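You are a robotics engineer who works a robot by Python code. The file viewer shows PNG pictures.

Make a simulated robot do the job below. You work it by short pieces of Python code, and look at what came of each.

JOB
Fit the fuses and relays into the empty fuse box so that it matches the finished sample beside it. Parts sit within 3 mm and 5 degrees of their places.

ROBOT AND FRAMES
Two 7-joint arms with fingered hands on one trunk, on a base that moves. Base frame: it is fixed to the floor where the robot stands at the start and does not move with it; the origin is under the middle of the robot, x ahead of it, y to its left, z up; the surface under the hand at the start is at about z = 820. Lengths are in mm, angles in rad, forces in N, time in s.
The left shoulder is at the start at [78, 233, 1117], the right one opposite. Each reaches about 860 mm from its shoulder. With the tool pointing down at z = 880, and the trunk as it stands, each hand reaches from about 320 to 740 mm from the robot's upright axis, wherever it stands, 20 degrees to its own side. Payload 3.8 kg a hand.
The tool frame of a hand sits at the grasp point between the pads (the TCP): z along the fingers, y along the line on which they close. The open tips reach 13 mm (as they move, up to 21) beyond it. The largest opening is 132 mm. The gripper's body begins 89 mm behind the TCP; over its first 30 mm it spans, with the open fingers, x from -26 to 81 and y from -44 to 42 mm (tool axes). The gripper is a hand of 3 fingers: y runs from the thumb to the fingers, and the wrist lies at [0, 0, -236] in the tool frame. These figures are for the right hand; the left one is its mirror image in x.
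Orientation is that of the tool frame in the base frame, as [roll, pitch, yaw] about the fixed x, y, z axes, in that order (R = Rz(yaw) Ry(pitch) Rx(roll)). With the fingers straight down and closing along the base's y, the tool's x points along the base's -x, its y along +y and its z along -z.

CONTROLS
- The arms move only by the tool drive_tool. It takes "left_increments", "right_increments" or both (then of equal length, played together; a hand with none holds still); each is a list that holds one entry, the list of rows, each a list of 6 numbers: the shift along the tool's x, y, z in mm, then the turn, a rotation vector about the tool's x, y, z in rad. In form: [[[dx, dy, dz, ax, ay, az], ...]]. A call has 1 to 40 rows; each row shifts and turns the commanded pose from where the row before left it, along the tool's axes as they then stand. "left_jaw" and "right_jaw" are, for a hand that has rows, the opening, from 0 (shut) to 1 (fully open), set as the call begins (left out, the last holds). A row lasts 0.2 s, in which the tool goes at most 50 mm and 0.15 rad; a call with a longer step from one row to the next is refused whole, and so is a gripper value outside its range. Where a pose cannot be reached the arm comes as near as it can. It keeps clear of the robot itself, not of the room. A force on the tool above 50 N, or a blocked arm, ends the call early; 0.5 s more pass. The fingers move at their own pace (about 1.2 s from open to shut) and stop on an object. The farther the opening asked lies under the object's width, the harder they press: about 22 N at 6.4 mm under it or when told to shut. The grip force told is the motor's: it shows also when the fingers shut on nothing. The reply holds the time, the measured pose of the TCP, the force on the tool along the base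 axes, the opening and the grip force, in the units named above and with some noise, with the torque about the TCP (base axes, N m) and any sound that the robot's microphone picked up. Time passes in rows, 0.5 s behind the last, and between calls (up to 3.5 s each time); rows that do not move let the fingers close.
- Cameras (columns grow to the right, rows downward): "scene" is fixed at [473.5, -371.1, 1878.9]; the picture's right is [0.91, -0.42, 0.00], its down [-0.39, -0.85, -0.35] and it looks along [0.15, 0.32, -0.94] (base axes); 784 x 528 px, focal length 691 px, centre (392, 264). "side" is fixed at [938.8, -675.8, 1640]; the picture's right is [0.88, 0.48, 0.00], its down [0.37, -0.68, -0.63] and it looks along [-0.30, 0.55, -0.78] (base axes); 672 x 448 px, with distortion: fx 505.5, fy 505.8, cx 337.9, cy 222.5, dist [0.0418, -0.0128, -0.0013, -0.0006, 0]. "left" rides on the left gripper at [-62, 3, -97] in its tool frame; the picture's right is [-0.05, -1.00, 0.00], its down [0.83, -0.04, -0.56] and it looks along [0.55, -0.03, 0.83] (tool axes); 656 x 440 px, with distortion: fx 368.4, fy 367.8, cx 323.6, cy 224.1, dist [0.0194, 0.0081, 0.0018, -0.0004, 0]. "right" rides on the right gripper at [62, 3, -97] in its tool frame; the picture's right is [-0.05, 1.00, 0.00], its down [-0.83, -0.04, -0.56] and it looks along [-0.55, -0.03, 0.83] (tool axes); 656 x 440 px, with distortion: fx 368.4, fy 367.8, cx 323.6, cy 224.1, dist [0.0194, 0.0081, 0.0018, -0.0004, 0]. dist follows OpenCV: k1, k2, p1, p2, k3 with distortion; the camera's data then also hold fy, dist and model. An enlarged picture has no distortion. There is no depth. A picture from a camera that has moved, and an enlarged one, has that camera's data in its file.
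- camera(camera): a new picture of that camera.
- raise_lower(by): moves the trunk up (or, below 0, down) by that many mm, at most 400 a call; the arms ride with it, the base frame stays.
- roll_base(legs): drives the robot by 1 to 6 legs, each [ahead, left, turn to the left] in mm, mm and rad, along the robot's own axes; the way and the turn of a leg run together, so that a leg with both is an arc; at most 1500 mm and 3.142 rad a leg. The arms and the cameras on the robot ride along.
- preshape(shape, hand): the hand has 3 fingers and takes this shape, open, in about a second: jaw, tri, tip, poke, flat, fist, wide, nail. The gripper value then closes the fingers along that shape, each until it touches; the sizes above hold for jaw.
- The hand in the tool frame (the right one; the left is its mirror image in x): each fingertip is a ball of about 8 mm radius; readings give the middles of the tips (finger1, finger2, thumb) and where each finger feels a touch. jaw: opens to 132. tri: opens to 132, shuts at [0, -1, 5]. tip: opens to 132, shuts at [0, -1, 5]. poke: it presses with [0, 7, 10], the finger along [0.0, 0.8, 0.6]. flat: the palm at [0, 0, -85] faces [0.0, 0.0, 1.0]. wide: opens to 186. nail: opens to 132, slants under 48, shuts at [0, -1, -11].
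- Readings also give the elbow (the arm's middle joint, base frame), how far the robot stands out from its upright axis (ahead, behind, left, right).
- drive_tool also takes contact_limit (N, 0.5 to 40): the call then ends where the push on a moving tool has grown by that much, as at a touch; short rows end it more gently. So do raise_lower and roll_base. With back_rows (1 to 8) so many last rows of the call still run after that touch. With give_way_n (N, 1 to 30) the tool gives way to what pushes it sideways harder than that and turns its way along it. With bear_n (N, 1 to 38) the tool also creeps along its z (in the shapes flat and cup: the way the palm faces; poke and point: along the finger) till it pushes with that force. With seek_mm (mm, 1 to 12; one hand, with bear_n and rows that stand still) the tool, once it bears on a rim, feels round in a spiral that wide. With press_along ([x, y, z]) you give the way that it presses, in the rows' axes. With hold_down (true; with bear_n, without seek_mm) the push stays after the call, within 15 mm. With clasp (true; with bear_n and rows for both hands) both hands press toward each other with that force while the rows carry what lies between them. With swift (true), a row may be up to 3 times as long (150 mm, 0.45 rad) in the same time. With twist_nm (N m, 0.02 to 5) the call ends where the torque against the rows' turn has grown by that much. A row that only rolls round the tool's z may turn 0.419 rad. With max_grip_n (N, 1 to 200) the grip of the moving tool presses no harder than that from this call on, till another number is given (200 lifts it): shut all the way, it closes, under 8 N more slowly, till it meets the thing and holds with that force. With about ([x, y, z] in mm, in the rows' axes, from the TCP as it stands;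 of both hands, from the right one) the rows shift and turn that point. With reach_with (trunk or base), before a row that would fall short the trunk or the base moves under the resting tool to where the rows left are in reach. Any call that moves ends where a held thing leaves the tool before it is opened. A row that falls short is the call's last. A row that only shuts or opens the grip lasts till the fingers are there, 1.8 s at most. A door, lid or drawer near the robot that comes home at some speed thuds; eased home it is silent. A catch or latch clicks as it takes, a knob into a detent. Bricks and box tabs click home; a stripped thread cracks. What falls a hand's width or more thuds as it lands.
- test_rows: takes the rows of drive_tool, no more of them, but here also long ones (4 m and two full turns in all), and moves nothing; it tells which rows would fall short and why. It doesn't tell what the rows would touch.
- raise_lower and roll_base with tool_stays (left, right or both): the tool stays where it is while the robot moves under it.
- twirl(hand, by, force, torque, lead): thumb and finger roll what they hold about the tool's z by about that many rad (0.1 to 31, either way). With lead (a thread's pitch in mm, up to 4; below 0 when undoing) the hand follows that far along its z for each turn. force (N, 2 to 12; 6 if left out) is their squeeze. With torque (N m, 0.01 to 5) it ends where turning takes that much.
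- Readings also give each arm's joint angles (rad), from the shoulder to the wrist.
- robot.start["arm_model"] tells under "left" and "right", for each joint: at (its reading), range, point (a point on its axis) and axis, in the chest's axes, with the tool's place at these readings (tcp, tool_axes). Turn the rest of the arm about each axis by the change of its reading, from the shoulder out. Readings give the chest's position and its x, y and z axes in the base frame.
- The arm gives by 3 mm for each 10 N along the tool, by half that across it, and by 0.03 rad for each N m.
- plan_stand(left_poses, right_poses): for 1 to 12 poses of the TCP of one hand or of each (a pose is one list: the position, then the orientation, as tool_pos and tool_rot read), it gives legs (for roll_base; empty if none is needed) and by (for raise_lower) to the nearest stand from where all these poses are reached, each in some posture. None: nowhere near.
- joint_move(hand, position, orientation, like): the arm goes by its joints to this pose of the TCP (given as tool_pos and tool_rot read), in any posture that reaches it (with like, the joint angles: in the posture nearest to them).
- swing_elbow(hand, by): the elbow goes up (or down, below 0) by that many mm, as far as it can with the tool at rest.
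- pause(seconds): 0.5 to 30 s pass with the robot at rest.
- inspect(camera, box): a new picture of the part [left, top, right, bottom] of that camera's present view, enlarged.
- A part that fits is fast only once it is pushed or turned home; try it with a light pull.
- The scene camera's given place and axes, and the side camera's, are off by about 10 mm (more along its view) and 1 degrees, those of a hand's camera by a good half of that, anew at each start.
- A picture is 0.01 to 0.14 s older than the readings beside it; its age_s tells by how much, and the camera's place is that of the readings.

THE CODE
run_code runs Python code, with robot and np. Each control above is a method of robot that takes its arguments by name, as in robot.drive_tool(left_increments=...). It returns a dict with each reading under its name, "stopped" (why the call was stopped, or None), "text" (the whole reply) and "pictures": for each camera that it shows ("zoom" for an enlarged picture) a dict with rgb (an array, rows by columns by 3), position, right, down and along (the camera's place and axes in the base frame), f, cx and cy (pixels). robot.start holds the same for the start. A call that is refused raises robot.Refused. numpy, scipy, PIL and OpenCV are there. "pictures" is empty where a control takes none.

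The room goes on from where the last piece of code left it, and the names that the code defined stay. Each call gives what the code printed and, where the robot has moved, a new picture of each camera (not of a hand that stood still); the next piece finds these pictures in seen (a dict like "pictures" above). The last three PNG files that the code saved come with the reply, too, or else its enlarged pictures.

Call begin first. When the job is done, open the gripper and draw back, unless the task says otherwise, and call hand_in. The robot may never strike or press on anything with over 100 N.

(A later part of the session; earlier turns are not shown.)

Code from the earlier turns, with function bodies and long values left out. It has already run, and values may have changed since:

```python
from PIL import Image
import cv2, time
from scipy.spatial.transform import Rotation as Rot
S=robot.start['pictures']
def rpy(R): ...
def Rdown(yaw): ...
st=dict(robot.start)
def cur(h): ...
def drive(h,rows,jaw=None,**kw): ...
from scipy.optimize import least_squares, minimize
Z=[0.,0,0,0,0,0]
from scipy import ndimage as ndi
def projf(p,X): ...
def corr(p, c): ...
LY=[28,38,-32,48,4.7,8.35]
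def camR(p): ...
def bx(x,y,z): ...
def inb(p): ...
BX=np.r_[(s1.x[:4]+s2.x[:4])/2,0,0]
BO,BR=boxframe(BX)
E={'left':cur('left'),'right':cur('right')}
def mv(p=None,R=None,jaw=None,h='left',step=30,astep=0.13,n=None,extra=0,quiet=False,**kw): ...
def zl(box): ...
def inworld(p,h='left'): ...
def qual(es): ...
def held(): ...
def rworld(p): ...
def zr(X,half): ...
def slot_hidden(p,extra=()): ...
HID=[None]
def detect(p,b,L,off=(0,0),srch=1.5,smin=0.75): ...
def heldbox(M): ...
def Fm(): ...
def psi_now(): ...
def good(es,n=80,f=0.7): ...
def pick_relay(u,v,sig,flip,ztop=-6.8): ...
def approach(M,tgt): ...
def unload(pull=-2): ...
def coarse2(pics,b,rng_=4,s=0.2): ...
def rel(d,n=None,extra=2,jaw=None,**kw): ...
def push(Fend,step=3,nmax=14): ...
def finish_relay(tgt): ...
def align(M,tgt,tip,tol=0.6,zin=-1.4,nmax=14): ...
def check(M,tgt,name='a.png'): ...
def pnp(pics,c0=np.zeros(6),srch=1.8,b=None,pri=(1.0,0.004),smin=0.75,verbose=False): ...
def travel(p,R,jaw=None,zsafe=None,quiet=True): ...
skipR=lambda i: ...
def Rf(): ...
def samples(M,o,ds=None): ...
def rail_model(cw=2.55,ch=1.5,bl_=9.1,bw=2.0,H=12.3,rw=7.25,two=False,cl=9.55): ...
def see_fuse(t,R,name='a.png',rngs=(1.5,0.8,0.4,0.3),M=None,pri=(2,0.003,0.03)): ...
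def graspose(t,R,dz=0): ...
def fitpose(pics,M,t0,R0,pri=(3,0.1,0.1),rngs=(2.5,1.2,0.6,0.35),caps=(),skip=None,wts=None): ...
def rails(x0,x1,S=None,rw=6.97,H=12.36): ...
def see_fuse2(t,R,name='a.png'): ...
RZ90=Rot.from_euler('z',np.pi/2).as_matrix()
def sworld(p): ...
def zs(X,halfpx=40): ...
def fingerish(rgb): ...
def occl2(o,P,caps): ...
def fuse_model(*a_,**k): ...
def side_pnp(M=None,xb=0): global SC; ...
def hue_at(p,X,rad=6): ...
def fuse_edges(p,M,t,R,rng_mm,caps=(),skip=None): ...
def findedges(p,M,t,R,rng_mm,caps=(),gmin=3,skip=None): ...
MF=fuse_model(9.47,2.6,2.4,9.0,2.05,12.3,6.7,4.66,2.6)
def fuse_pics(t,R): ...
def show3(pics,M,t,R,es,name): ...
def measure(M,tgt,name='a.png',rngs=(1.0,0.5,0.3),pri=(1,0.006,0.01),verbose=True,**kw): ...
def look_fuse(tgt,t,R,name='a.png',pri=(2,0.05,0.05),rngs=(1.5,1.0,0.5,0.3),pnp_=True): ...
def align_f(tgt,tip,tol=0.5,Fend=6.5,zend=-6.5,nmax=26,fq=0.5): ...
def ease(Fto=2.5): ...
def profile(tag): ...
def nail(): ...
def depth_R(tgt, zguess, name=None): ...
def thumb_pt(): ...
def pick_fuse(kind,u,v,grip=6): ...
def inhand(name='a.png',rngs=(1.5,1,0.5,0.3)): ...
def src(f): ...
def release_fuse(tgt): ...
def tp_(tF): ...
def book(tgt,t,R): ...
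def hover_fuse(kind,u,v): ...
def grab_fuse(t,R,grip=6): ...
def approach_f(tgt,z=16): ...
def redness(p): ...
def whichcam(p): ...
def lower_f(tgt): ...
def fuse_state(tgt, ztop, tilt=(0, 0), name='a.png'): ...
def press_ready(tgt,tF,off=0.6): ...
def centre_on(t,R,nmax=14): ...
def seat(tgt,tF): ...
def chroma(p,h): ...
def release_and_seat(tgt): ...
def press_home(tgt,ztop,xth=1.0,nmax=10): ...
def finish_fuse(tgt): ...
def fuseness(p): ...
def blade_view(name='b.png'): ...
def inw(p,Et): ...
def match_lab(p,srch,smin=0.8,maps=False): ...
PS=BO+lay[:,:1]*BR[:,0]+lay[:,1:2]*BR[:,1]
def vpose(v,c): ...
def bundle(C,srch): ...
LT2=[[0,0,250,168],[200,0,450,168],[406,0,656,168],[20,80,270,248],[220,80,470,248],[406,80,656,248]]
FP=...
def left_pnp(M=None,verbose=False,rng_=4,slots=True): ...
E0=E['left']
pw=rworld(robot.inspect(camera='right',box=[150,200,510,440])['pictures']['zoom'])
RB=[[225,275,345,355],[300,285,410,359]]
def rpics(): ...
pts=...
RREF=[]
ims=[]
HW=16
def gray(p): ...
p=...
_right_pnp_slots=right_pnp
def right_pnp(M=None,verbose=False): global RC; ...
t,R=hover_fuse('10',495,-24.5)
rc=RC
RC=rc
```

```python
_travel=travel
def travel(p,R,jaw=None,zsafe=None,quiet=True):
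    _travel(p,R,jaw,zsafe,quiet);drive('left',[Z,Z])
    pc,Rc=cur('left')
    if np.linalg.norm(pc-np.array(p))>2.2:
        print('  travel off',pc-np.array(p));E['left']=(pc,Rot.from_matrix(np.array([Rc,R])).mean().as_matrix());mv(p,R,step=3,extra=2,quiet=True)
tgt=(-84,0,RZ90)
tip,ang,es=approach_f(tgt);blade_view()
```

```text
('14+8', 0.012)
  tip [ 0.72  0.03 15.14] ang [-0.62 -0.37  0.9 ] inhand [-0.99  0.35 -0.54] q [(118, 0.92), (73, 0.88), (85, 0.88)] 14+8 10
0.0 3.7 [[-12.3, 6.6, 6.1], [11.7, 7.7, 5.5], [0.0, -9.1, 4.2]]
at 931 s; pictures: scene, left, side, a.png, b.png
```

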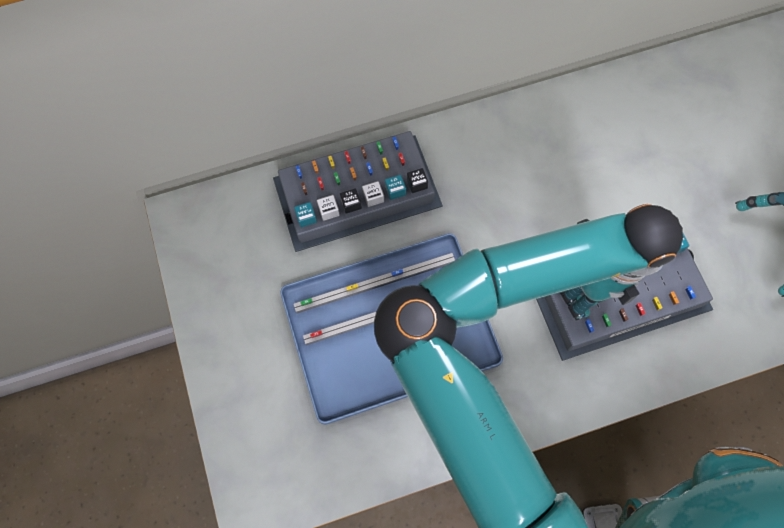

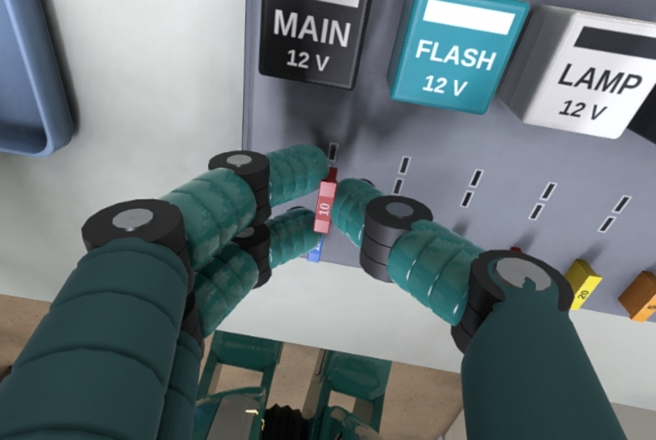

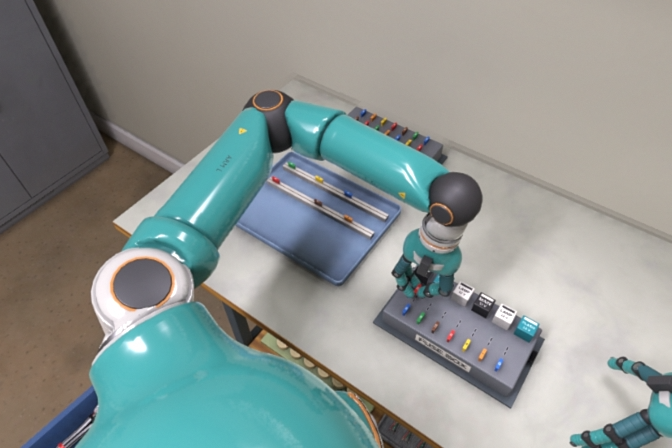

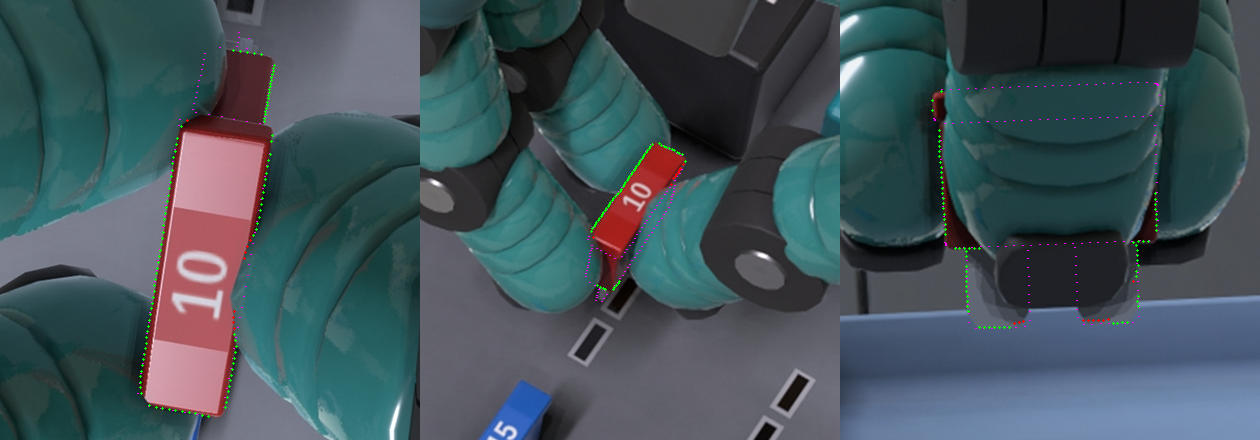

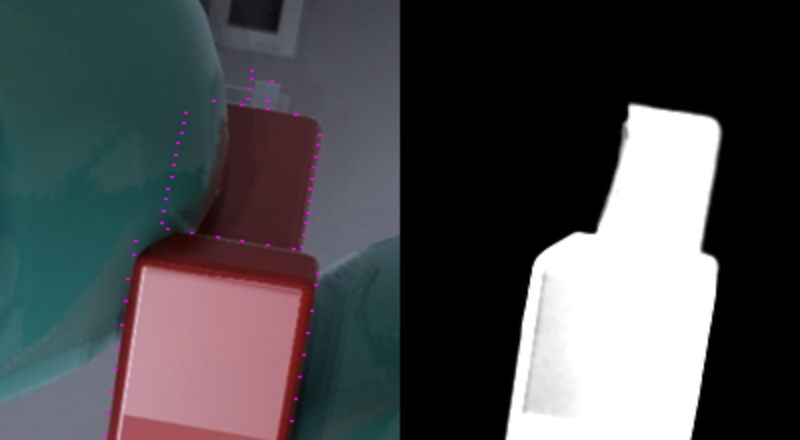

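```python
def align_f(tgt,tip,tol=0.4,Fend=6.5,nmax=28,fq=0.5):
    firm=False
    for k in range(nmax):
        e=np.abs(tip[:2]);F=Fm();f=max(0,F[2]);kw={}
        if tip[2]<-3.2 or (f>Fend and tip[2]<-1.5): return tip
        g=0.6 if k<2 else 0.45
        if tip[2]<-1.2 and not firm and st['left_grasp_force']<5.5: firm=True;kw=dict(jaw=0,max_grip_n=8)
        if tip[2]<-1.5: d=[np.clip(0.15*F[0],-.5,.5),np.clip(0.15*F[1],-.5,.5),-1.8]
        elif tip[2]>-0.1:
            if e[0]<tol and e[1]<tol+0.15: d=[-0.35*tip[0],-0.35*tip[1],-max(1.3,min(2.3,tip[2]+0.8))]
            else: d=[-g*tip[0],-g*tip[1],0.6*(1.1-tip[2])]
        elif e[0]<0.6 and e[1]<0.7: d=[-0.5*tip[0],-0.5*tip[1],-1.5]
        else: d=[-0.7*tip[0],-0.7*tip[1],max(0.3,f*0.45)]
        r=rel(d,**kw);assert not r['stopped']
        print('  d',np.array(d),'F',Fm(),end='');tip,ang,es=measure(MF,tgt,pri=(1,0.012,0.015) if f<1.5 else (1,0.02,0.02));good(es,40,fq)
        assert Fm()[2]<(8 if tip[2]>-1.5 else Fend+7)
    raise Exception('not aligned')
tip,ang,es=lower_f(tgt)
tip=align_f(tgt,tip)
print(tip,Fm(),st['left_touch'],st['left_fingertips'],st['left_grasp_force'])
```

```text
tip [-1.25  0.74  9.75] ang [ 0.16 -0.05 -0.07] inhand [-1.03  0.34 -0.54] q [(119, 0.92), (74, 0.68), (82, 0.99)] 13+7 9
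  tip [2.46 1.15 3.29] ang [ 0.11 -0.66  0.08] inhand [-1.    0.36 -0.57] q [(119, 0.91), (73, 0.62), (82, 0.91)] 15+6 10
  d [-1.48 -0.69 -1.31] F [-0.26  0.35  0.3 ]  tip [0.55 0.97 2.4 ] ang [-0.41 -0.42  0.03] inhand [-1.07  0.36 -0.56] q [(118, 0.91), (74, 0.61), (79, 0.87)] 16+5 10
  d [-0.33 -0.58 -0.78] F [-0.34 -0.04 -0.13]  tip [ 0.32 -0.07  1.31] ang [-0.43 -0.55  0.02] inhand [-1.03  0.36 -0.53] q [(110, 0.9), (73, 0.64), (78, 0.91)] 15+5 9
  d [-0.11  0.02 -2.11] F [-0.34 -0.08  2.03]  tip [ 0.02 -0.05 -0.89] ang [-0.46  2.59 -0.  ] inhand [-1.12 -0.04 -1.34] q [(116, 0.92), (75, 0.6), (48, 0.88)] 14+5 10
  d [-0.01  0.03 -1.5 ] F [ 0.15 -0.5   2.37]  tip [-0.16  0.   -1.04] ang [-0.78  2.25 -0.3 ] inhand [-1.15  0.06 -1.41] q [(123, 0.85), (77, 0.74), (42, 0.88)] 14+5 9
  d [ 0.08 -0.   -1.5 ] F [0.74 0.78 2.72]  tip [-0.09 -0.08 -1.32] ang [-0.5  -1.28 -0.3 ] inhand [-1.32  0.44 -1.56] q [(116, 0.86), (73, 0.77), (41, 0.85)] 13+4 9
  d [ 0.04  0.04 -1.5 ] F [0.04 0.82 4.5 ]  tip [-0.09 -0.07 -1.53] ang [-0.26  3.09 -0.27] inhand [-1.38  0.26 -2.09] q [(125, 0.89), (76, 0.74), (34, 0.74)] 14+4 8
  d [ 0.01  0.12 -1.8 ] F [-0.59 -0.17  6.61]  tip [-0.1  -0.04 -1.67] ang [-1.64  4.38 -0.26] inhand [-1.53  0.48 -2.33] q [(119, 0.91), (78, 0.59), (36, 0.86)] 14+4 8
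[-0.1  -0.04 -1.67] [-0.59 -0.17  6.61] [[-9.5, 0.9, 4.7], [7.0, 3.7, 4.7], [-0.8, -4.7, 6.9]] [[-12.3, 7.0, 5.0], [11.8, 6.6, 3.7], [-0.2, -7.9, 4.0]] 6.0
at 941 s; pictures: scene, left, side, a.png
```

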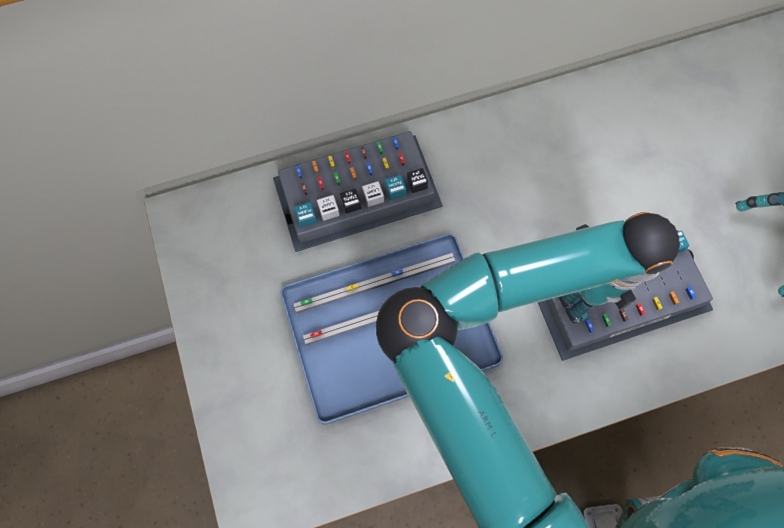

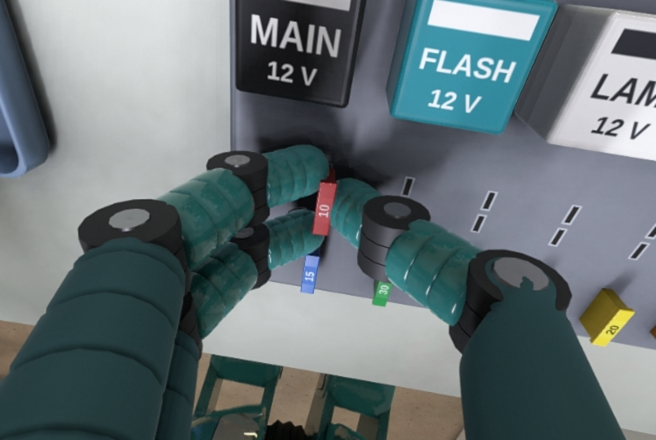

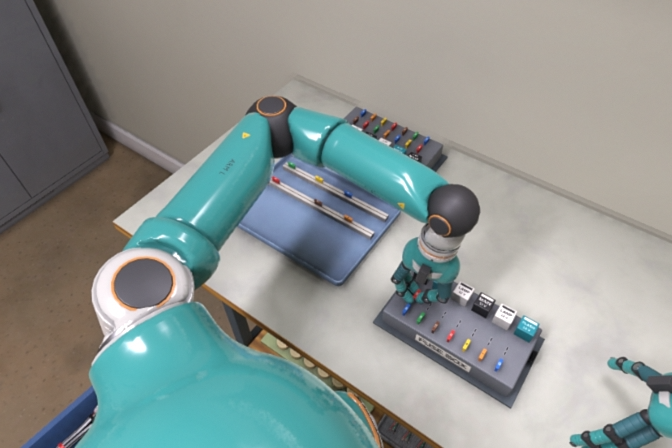

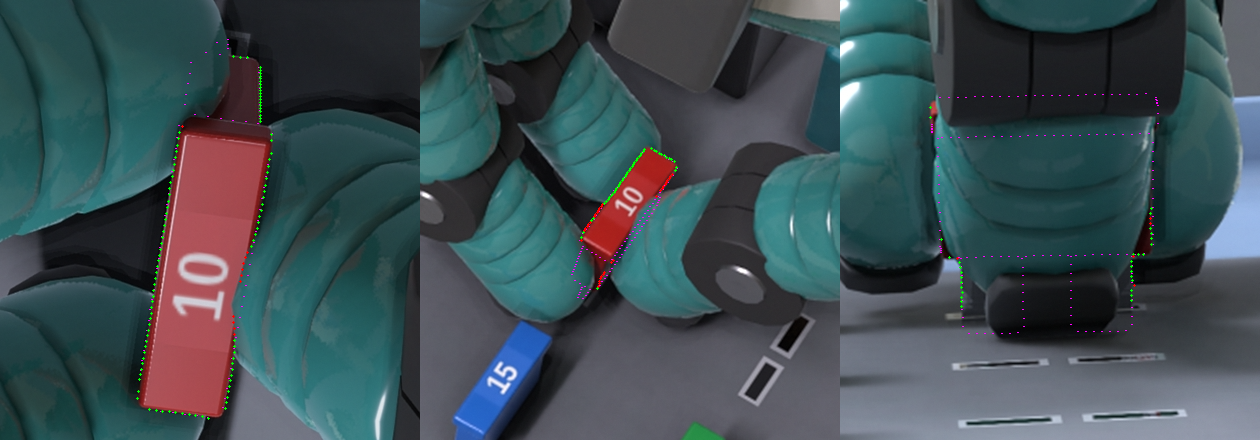

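```python
r=rel([0,0,-1.5]);print(Fm());tip,ang,es=measure(MF,tgt,pri=(1,0.02,0.02))
ease(3);t,R=held()
r=drive('left',[Z,Z,Z],jaw=9/132);r=drive('left',[Z,Z]);print('  open',st['left_grip_width'],st['left_fingertips'],r.get('left_touch'),Fm())
tF,RF,tip,ang,es=look_fuse(tgt,bx(tgt[0],tgt[1],17.3),BR@tgt[2])
```

```text
[ 0.97  1.12 10.58]
  tip [-0.16 -0.03 -1.72] ang [-1.5   4.34 -0.27] inhand [-1.57  0.58 -2.5 ] q [(119, 0.91), (79, 0.62), (37, 0.84)] 14+4 8
  ease [[0.7, -0.5, 5.6], [0.3, 0.4, 2.9]]
  open 9.0 [[-12.4, 12.6, 5.4], [12.2, 11.7, 5.1], [-0.6, -12.8, 3.0]] [None, None, [-3.0, -14.9, 14.3]] [-0.79 -0.39  2.74]
  look tip [ 0.14  0.15 -1.66] top [-0.4   0.4  17.33] ang [-0.76 -1.64  0.03] [(137, 0.93), (109, 0.65), (37, 0.73)]
at 945 s; pictures: scene, left, side, a.png
```

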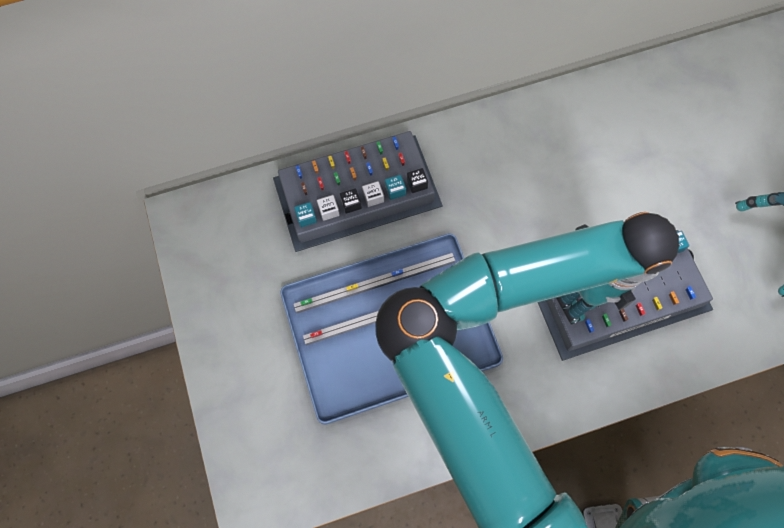

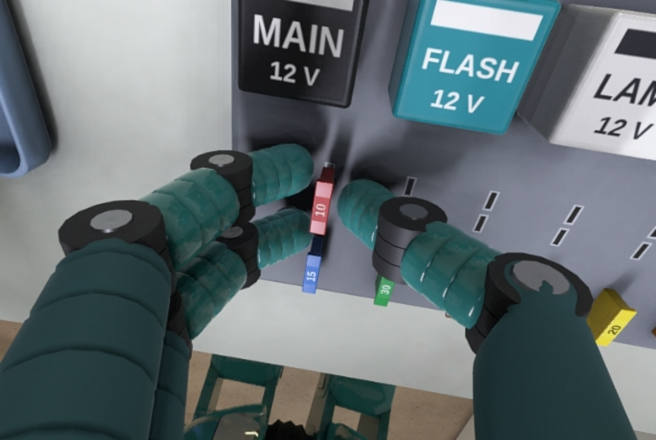

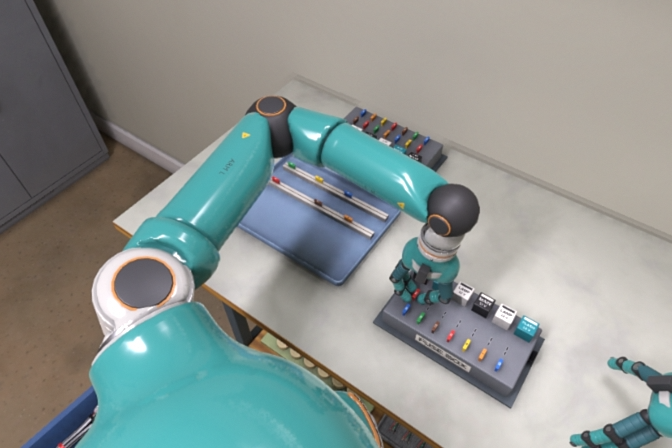

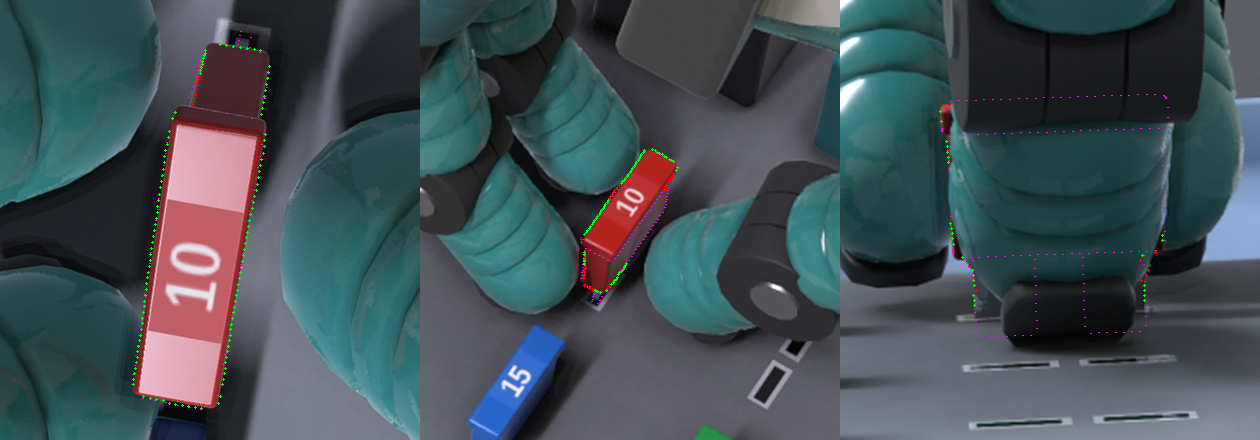

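```python
r=rel([0,0,10],n=5);print('  up',Fm(),r.get('left_touch'))
r=rel([0,0,15],n=3,jaw=16/132)
tF,RF,tip,ang,es=look_fuse(tgt,tF,RF,name='b.png')
assert tip[2]<-1.3 and abs(ang[1])<5 and abs(ang[0])<6 and qual(es)[0][1]>0.6,'check the fuse'
t,R=seat(tgt,tF)
```

```text
up [ 0.48 -0.21  0.23] None
  look tip [ 0.16  0.15 -1.76] top [-0.42  0.4  17.23] ang [-0.78 -1.75  0.09] [(134, 1.0), (145, 0.87), (150, 0.74)]
  thumb err [1.15 0.24 0.99] [0.7, -2.1, 2.2] [-0.08  0.32 -0.26]
  thumb err [0.32 0.52 1.02] [0.7, -2.1, 2.2] [ 0.11  0.37 -0.06]
  touch [0.77 0.74 1.99] [ 0.24 -0.34  0.1 ]
  touch [ 0.51 -0.28  0.95] [-0.11 -0.18  0.16]
  touch [-0.1   0.43 -0.15] [0.25 0.17 3.  ]
  d 1.15 -1.8 F [-0.27  0.14  4.27] th [ 0.59  0.65 16.9 ] top 17.1 82 
  d 0.54 -1.8 F [0.27 0.35 6.05] th [ 2.22  0.6  15.7 ] top 16.06 90 
  d -0.5 -1.0 F [ 0.2  -0.7   7.43] th [ 1.84  0.77 15.17] top 15.72 80 
  d -0.5 -1.0 F [-0.55 -0.96  7.69] th [ 0.13  0.89 14.69] top 15.23 76 
  d 0.39 -1.8 F [ 0.36 -0.92  6.79] th [ 0.41  0.82 11.82] top 12.32 67 snap
  d -0.06 -1.8 F [0.32 1.59 7.28] th [ 0.48  0.47 11.15] top 11.63 65 
  d -0.1 -1.8 F [ 0.1   1.38 10.07] th [-0.68  0.36 11.72] top 11.44 65 
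  snapped True
  look tip [ 0.31  0.18 -7.11] top [-0.17 -0.01 11.88] ang [ 0.59 -1.45 -0.16] [(119, 1.0), (95, 0.79), (88, 0.64)]
at 963 s; pictures: scene, left, side, b.png, a.png
```

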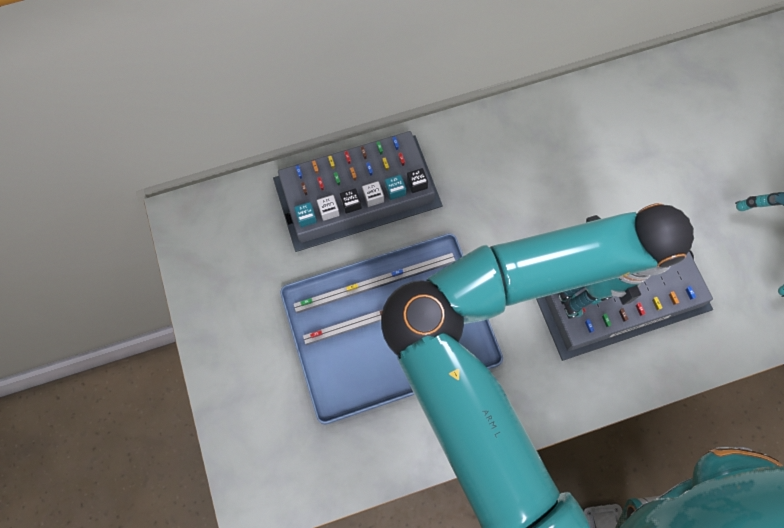

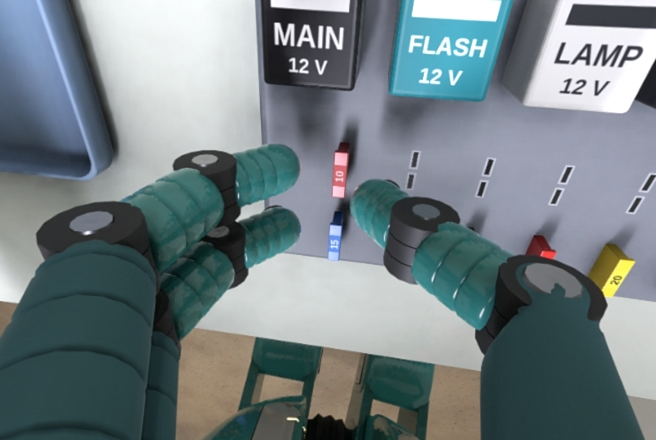

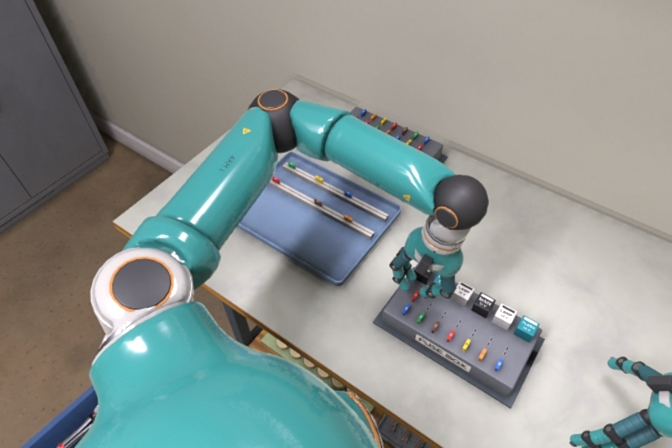

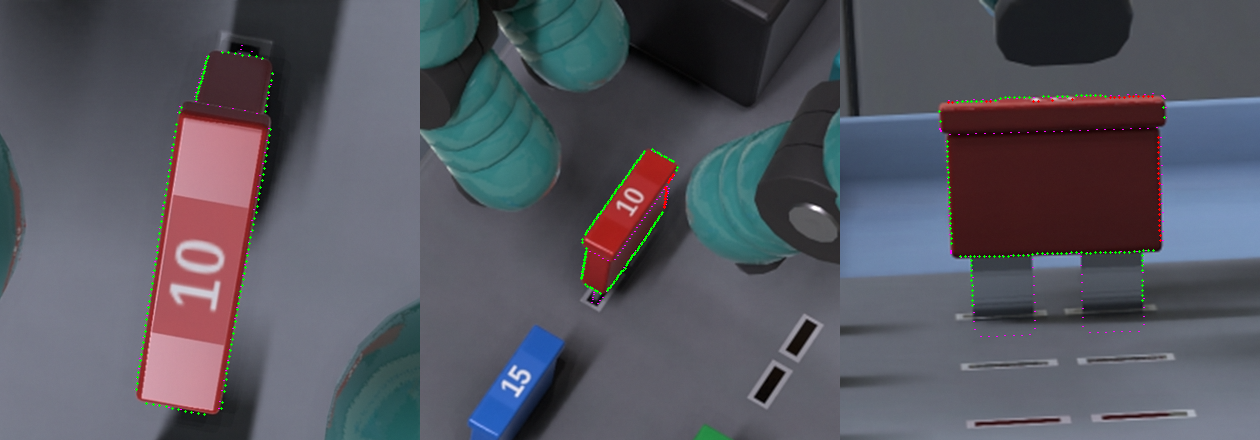

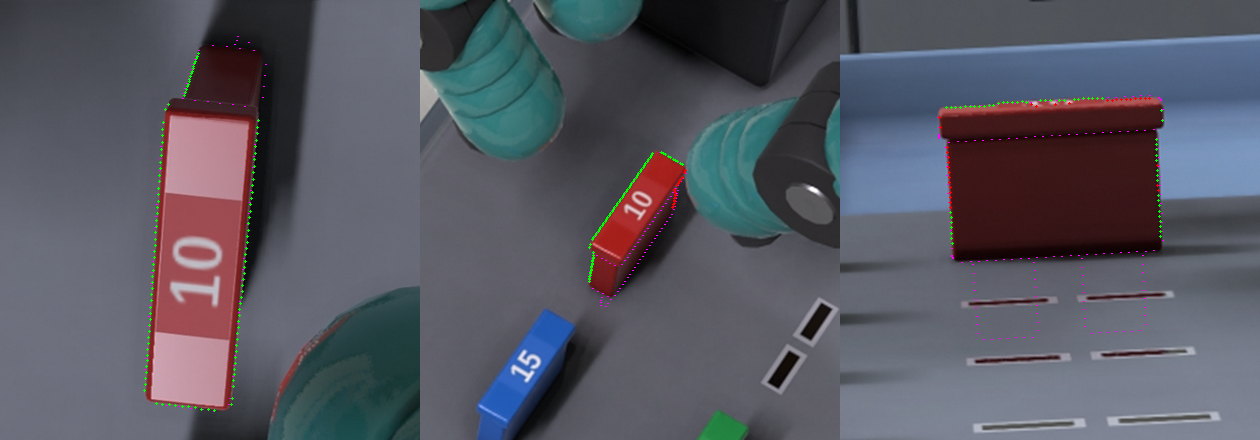

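```python
book(tgt,t,R)
GD=2.1
def centre_on(t,R,nmax=16):
    for k in range(nmax):
        t,R,es=see_fuse2(t,R);good(es,60,0.6);dd=graspose(t,R)[0]-E['left'][0];dt=Rdown(rpy(R)[2]).T@dd;s_=1 if k<9 else 1.35
        print('     dt',dt)
        if -0.25*s_<dt[0]<0.35*s_ and abs(dt[1])<0.8*s_ and -0.35*s_<dt[2]<0.5*s_: break
        g=[0.55,0.55,0.8] if k==0 else [0.42,0.42,0.42]
        if k<nmax-1: mv(E['left'][0]+dd*g,n=max(1,int(np.ceil(np.linalg.norm(dd)/2))),extra=2,quiet=True)
    print('  left to go',dt,'F',Fm());assert np.abs(dt).max()<1.1;return t,R
t,R=hover_fuse('20',533,30.5)
grab_fuse(t,R)
```

```text
booked 10 (-84, 0) 8
  hover [533.05  29.63 847.85] [(246, 0.96)]
  hue [42.19  0.25  0.59] [45.    0.38  0.62]
  fuse uvz [532.7   28.68 847.73] yaw 180.48 rail True 847.73 [(246, 1.0)] [(143, 0.83)]
     dt [-0.35  0.95  3.12]
  fuse uvz [532.68  28.47 847.22] yaw 180.47 rail True 847.22 [(246, 0.99)] [(144, 0.81)]
     dt [-0.18  0.64  1.13]
  fuse uvz [532.63  28.2  846.61] yaw 180.42 rail True 846.6 [(246, 1.0)] [(144, 0.85)]
     dt [-0.16  0.64  1.27]
  fuse uvz [531.66  28.17 847.39] yaw 180.4 rail True 847.38 [(244, 0.99)] [(144, 0.83)]
     dt [-1.06  0.39 -0.04]
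  fuse uvz [531.15  28.08 846.44] yaw 180.41 rail True 846.43 [(247, 0.99)] [(143, 0.82)]
     dt [-1.12  0.31  0.92]
  fuse uvz [530.76  27.91 846.8 ] yaw 180.37 rail True 846.8 [(244, 0.99)] [(144, 0.84)]
     dt [-1.04  0.35  0.17]
  fuse uvz [531.3   27.42 846.87] yaw 180.37 rail True 846.87 [(241, 1.0)] [(144, 0.85)]
     dt [-0.07  0.7   0.04]
  left to go [-0.07  0.7   0.04] F [-0.32 -0.03 -0.14]
  pre [0.23 1.48 1.75]
  grip 0.1 6.1 [[-12.4, 9.1, 5.8], [10.8, 8.2, 5.6], [-0.3, -7.7, 4.3]] [[-9.3, 3.8, 3.0], [10.1, 3.5, 8.9], [0.3, -1.1, 3.8]] [ 0.25 -0.02  2.04]
  inhand [-0.22  1.27  0.91] [ 1.93 -0.35  2.14] [(99, 0.8)] 0.1 6.0
  inhand [-0.23  1.23  0.87] [ 3.63 -0.32  1.96] [(83, 0.76)] 0.1 6.2
  held 6.2 [[-12.4, 9.1, 5.8], [11.9, 6.5, 5.5], [-0.3, -7.7, 4.3]]
at 980 s; pictures: scene, left, side, c.png, b.png, a.png
```

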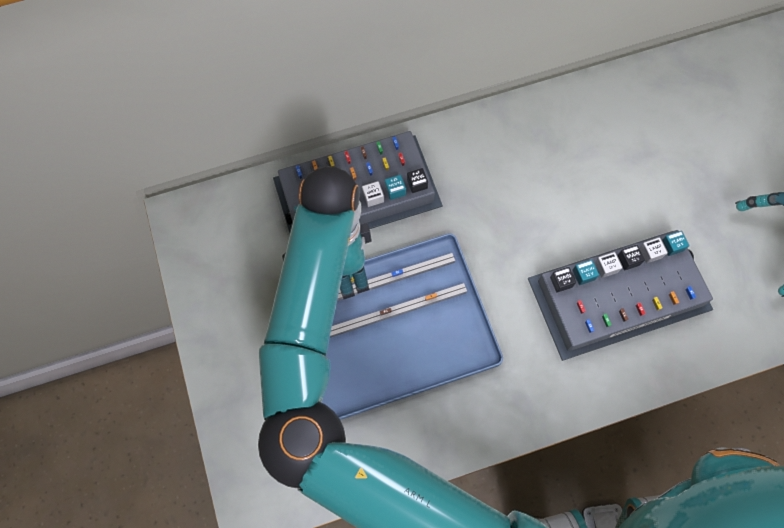

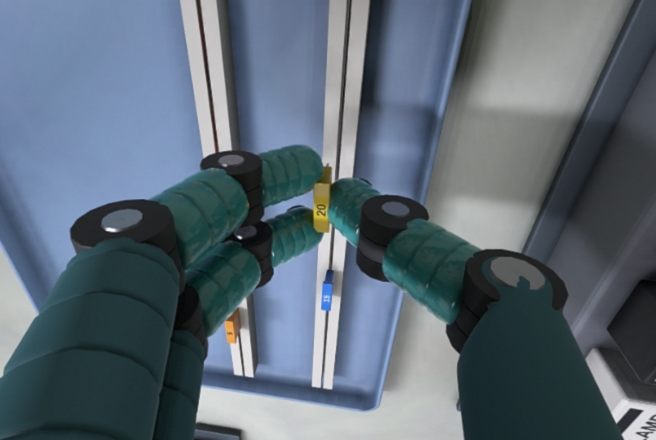

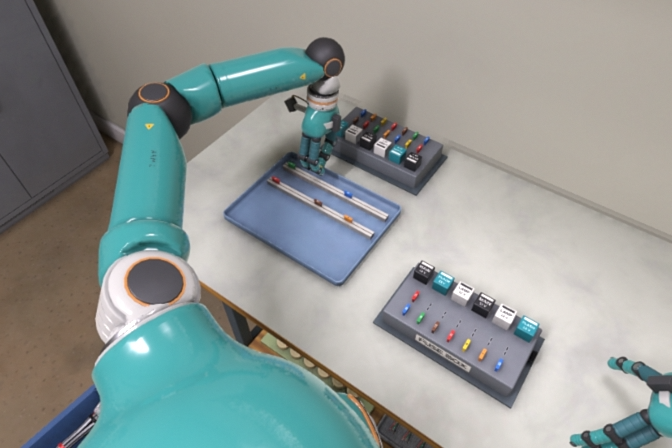

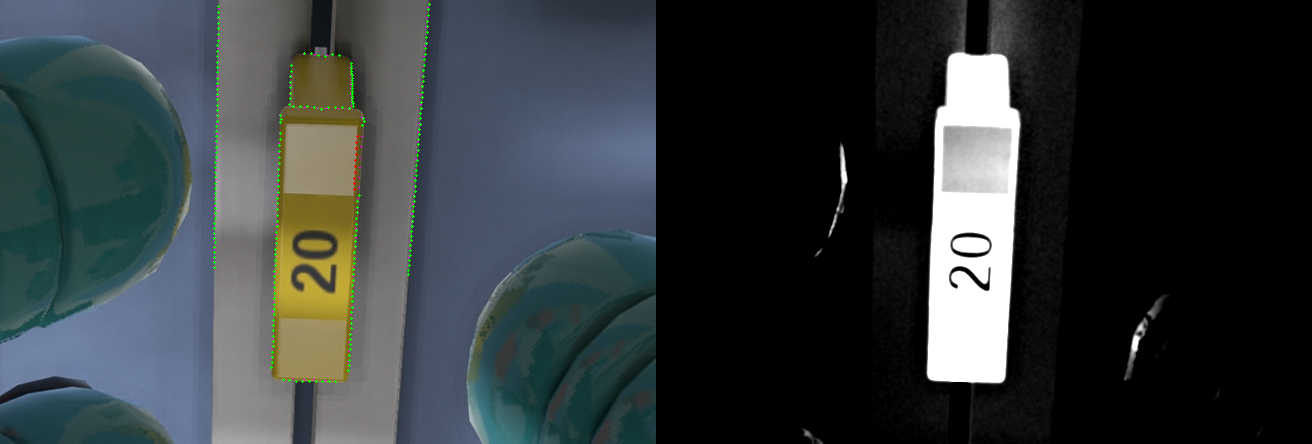

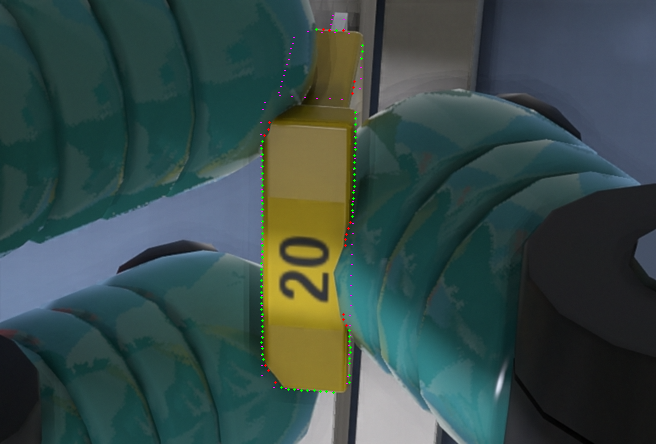

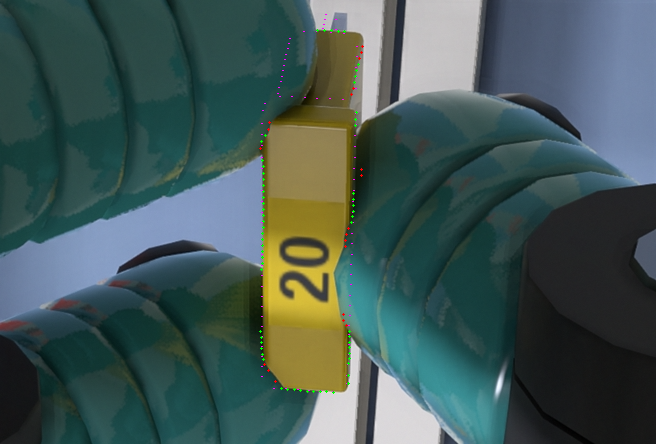

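```python
tgt=(-56,0,RZ90)
tip,ang,es=approach_f(tgt);good(es,60,0.7)
tip,ang,es=lower_f(tgt);blade_view()
```

```text
travel off [ 0.14 -0.21  3.2 ]
('15+8', 0.013)
  tip [ 0.26  1.97 17.42] ang [ 3.23  1.86 -5.09] inhand [-0.91  0.69 -0.72] q [(114, 0.87), (74, 0.68), (83, 0.65)] 15+8 7
0.1 4.4 [[-12.2, 7.6, 3.9], [11.8, 7.4, 4.5], [0.1, -8.4, 3.5]]
  tip [ 0.61 -0.29  9.13] ang [ 0.53 -0.59 -0.09] inhand [-0.9   0.71 -0.7 ] q [(115, 0.85), (73, 0.47), (79, 0.99)] 13+8 7
  tip [-1.1  -1.38  2.88] ang [-1.25 -0.02  1.25] inhand [-1.01  0.95 -0.81] q [(119, 0.81), (76, 0.51), (76, 0.8)] 11+6 8
at 989 s; pictures: scene, left, side, a.png, b.png
```

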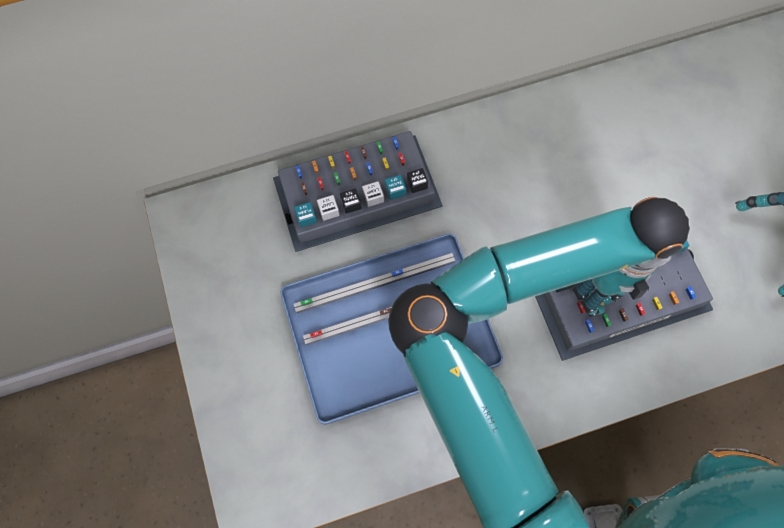

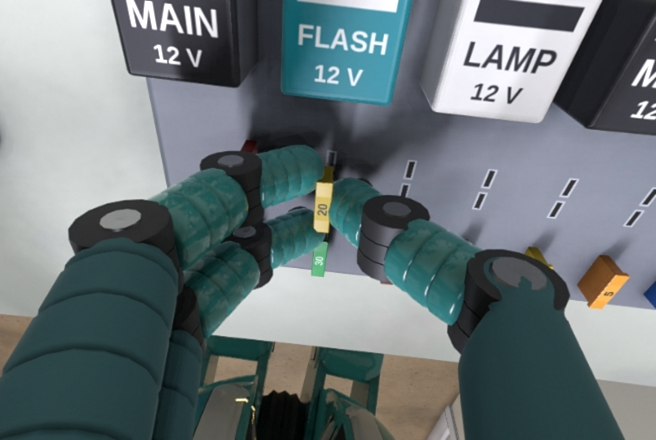

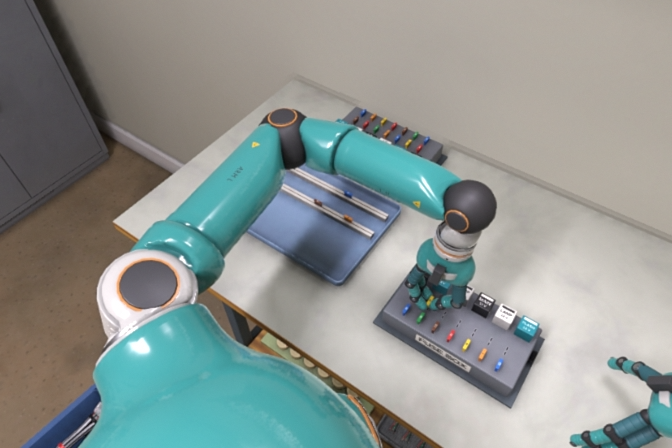

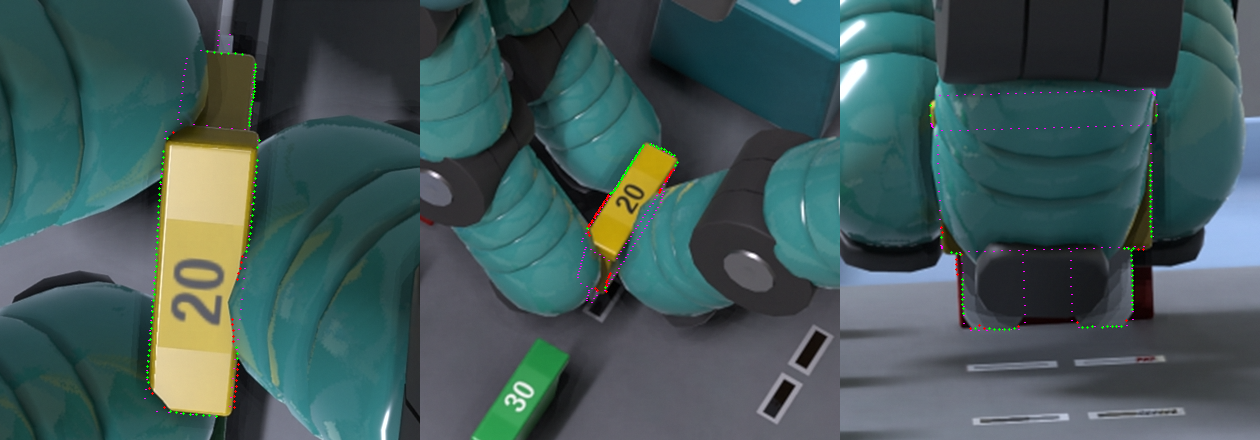

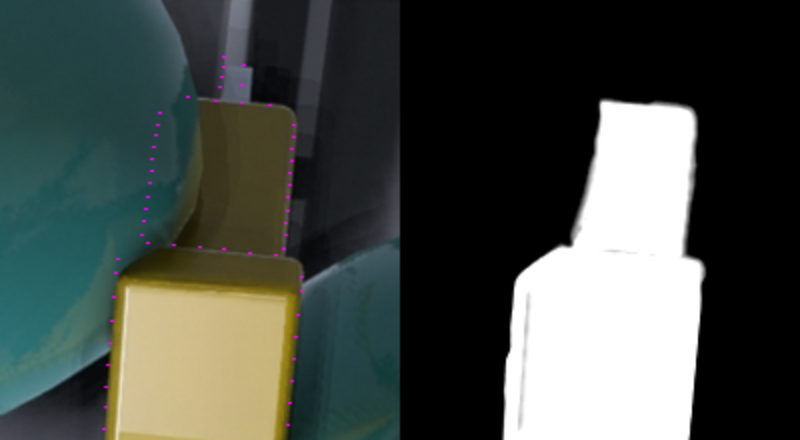

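```python
tip=align_f(tgt,tip)
print(tip,Fm(),st['left_touch'],st['left_fingertips'],st['left_grasp_force'])
```

```text
d [ 0.66  0.83 -1.07] F [-0.34  0.21 -0.19]  tip [ 0.24 -0.7   1.85] ang [-1.28 -0.23  1.25] inhand [-1.01  0.96 -0.81] q [(119, 0.81), (77, 0.48), (71, 0.85)] 13+6 8
  d [-0.14  0.42 -0.45] F [-0.01 -0.19  0.63]  tip [-0.02 -0.45  0.94] ang [-1.    0.16  0.08] inhand [-1.18  1.02 -0.92] q [(122, 0.88), (72, 0.53), (79, 0.89)] 13+6 8
  d [ 0.01  0.16 -1.74] F [-0.65 -0.52  1.73]  tip [-0.14 -0.16 -0.78] ang [-2.11  2.02 -0.16] inhand [-1.1   0.97 -1.27] q [(120, 0.83), (79, 0.58), (49, 0.92)] 14+6 8
  d [ 0.07  0.08 -1.5 ] F [-0.73 -0.8   3.87]  tip [-0.13 -0.05 -1.4 ] ang [-1.65 -0.28 -0.39] inhand [-1.23  1.7  -1.54] q [(119, 0.83), (73, 0.55), (50, 0.98)] 14+6 7
  d [ 0.07  0.02 -1.5 ] F [-0.67 -1.96  3.96]  tip [-0.02  0.04 -1.87] ang [-3.79 -2.39 -0.26] inhand [-1.32  1.9  -1.59] q [(114, 0.82), (72, 0.53), (48, 0.83)] 14+6 6
  d [-0.1  -0.29 -1.8 ] F [-0.67 -0.72  6.17]  tip [-0.05  0.09 -2.24] ang [-3.09 -0.95 -0.46] inhand [-1.36  1.78 -2.02] q [(124, 0.83), (74, 0.61), (45, 0.93)] 14+6 7
  d [-0.1  -0.11 -1.8 ] F [ 0.29 -1.11 10.16]  tip [-0.06 -0.07 -2.39] ang [-3.98 -1.09 -0.49] inhand [-1.5   1.91 -2.17] q [(123, 0.85), (73, 0.56), (46, 0.83)] 14+6 7
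[-0.06 -0.07 -2.39] [ 0.29 -1.11 10.16] [[-11.4, 2.5, 3.3], [7.1, 4.0, 5.7], [-3.2, -4.1, 8.3]] [[-11.8, 9.4, 6.2], [11.8, 7.4, 4.5], [-0.2, -6.8, 4.0]] 5.7
at 995 s; pictures: scene, left, side, a.png
```

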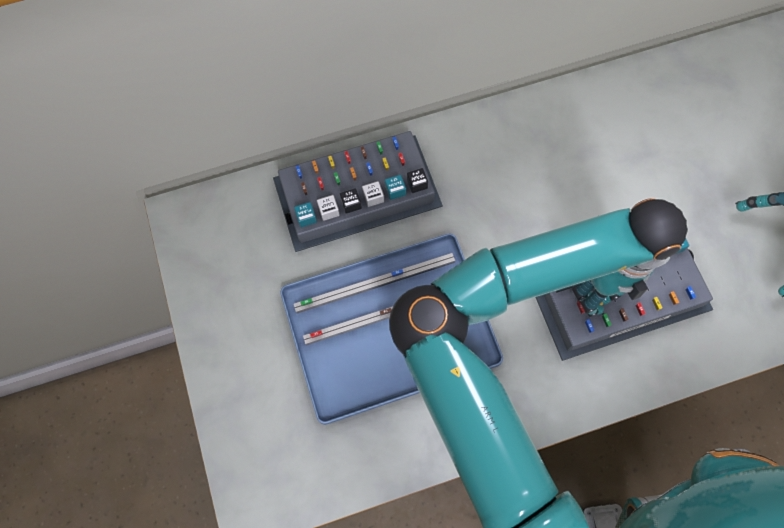

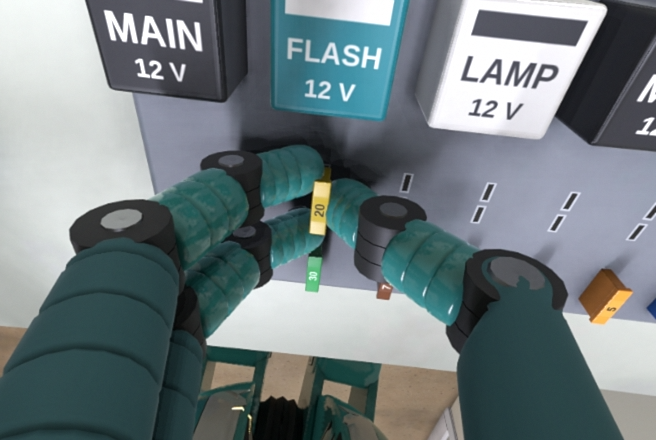

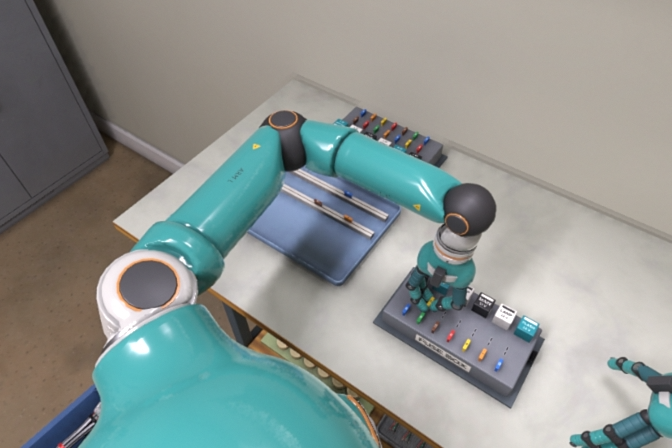

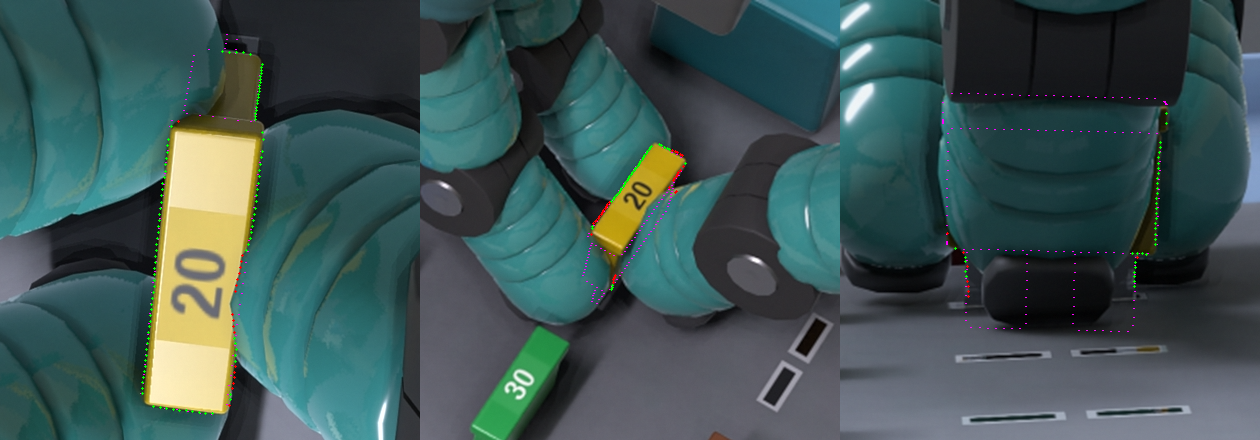

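```python
def release_and_seat(tgt):
    t,R=release_fuse(tgt)
    tF,RF,tip,ang,es=look_fuse(tgt,bx(tgt[0],tgt[1],inb(t)[2]),BR@tgt[2],name='b.png')
    assert tip[2]<-1.4 and abs(ang[1])<5 and abs(ang[0])<7 and qual(es)[0][1]>0.6,'check the fuse'
    b=inb(tF);return seat(tgt,bx(b[0],tgt[1]+0.3*(b[1]-tgt[1]),b[2]+5*abs(np.radians(ang[0]))))
t,R=release_and_seat(tgt)
```

```text
ease [[0.4, -1.1, 5.1], [0.4, -0.9, 2.7]]
  open 5.5 [[-12.2, 11.1, 5.1], [12.2, 11.7, 5.6], [0.4, -11.5, 4.9]] [None, None, [-5.5, -14.6, 15.2]] [-0.69 -0.08  3.47]
  up [-0.07 -0.26  0.05] None
  look tip [ 0.08 -0.41 -2.27] top [-0.28  1.74 16.6 ] ang [-6.49 -1.11  0.01] [(143, 1.0), (145, 0.74), (149, 0.89)]
  thumb err [ 1.08 -0.84  2.73] [0.7, -2.7, 2.1] [-0.29  0.17 -0.37]
  thumb err [-0.17 -0.4   0.89] [0.6, -2.6, 3.0] [-0.13 -0.19  0.41]
  touch [ 0.43 -0.44  1.88] [ 0.09 -0.2   0.42]
  touch [ 1.39 -0.73  0.29] [0.19 0.43 0.51]
  touch [ 1.54 -1.03  0.32] [0.19 0.29 2.47]
  d 0.67 -1.8 F [ 0.09 -0.43  4.29] th [ 1.62  0.37 17.28] top 16.21 80 
  d 0.47 -1.8 F [0.13 0.08 4.24] th [ 0.94  1.01 15.6 ] top 15.38 72 
  d 0.84 -1.8 F [ 0.5  -0.85  7.36] th [ 1.77  1.16 14.73] top 14.66 70 
  d -0.01 -1.8 F [-0.29 -0.89  7.19] th [ 0.94  1.37 12.68] top 13.67 71 
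  d 0.44 -1.8 F [-0.46 -0.78  7.38] th [ 1.78  1.35 11.15] top 11.19 64 snap
  d -0.32 -1.8 F [-0.93 -1.04 10.69] th [ 1.66  1.29 10.66] top 11.73 29 
  snapped True
  look tip [ 0.27  0.1  -6.97] top [ 0.05  0.1  12.03] ang [ 0.01 -0.66 -0.03] [(119, 1.0), (92, 0.89), (88, 0.53)]
at 1028 s; pictures: scene, left, side, b.png, a.png
```

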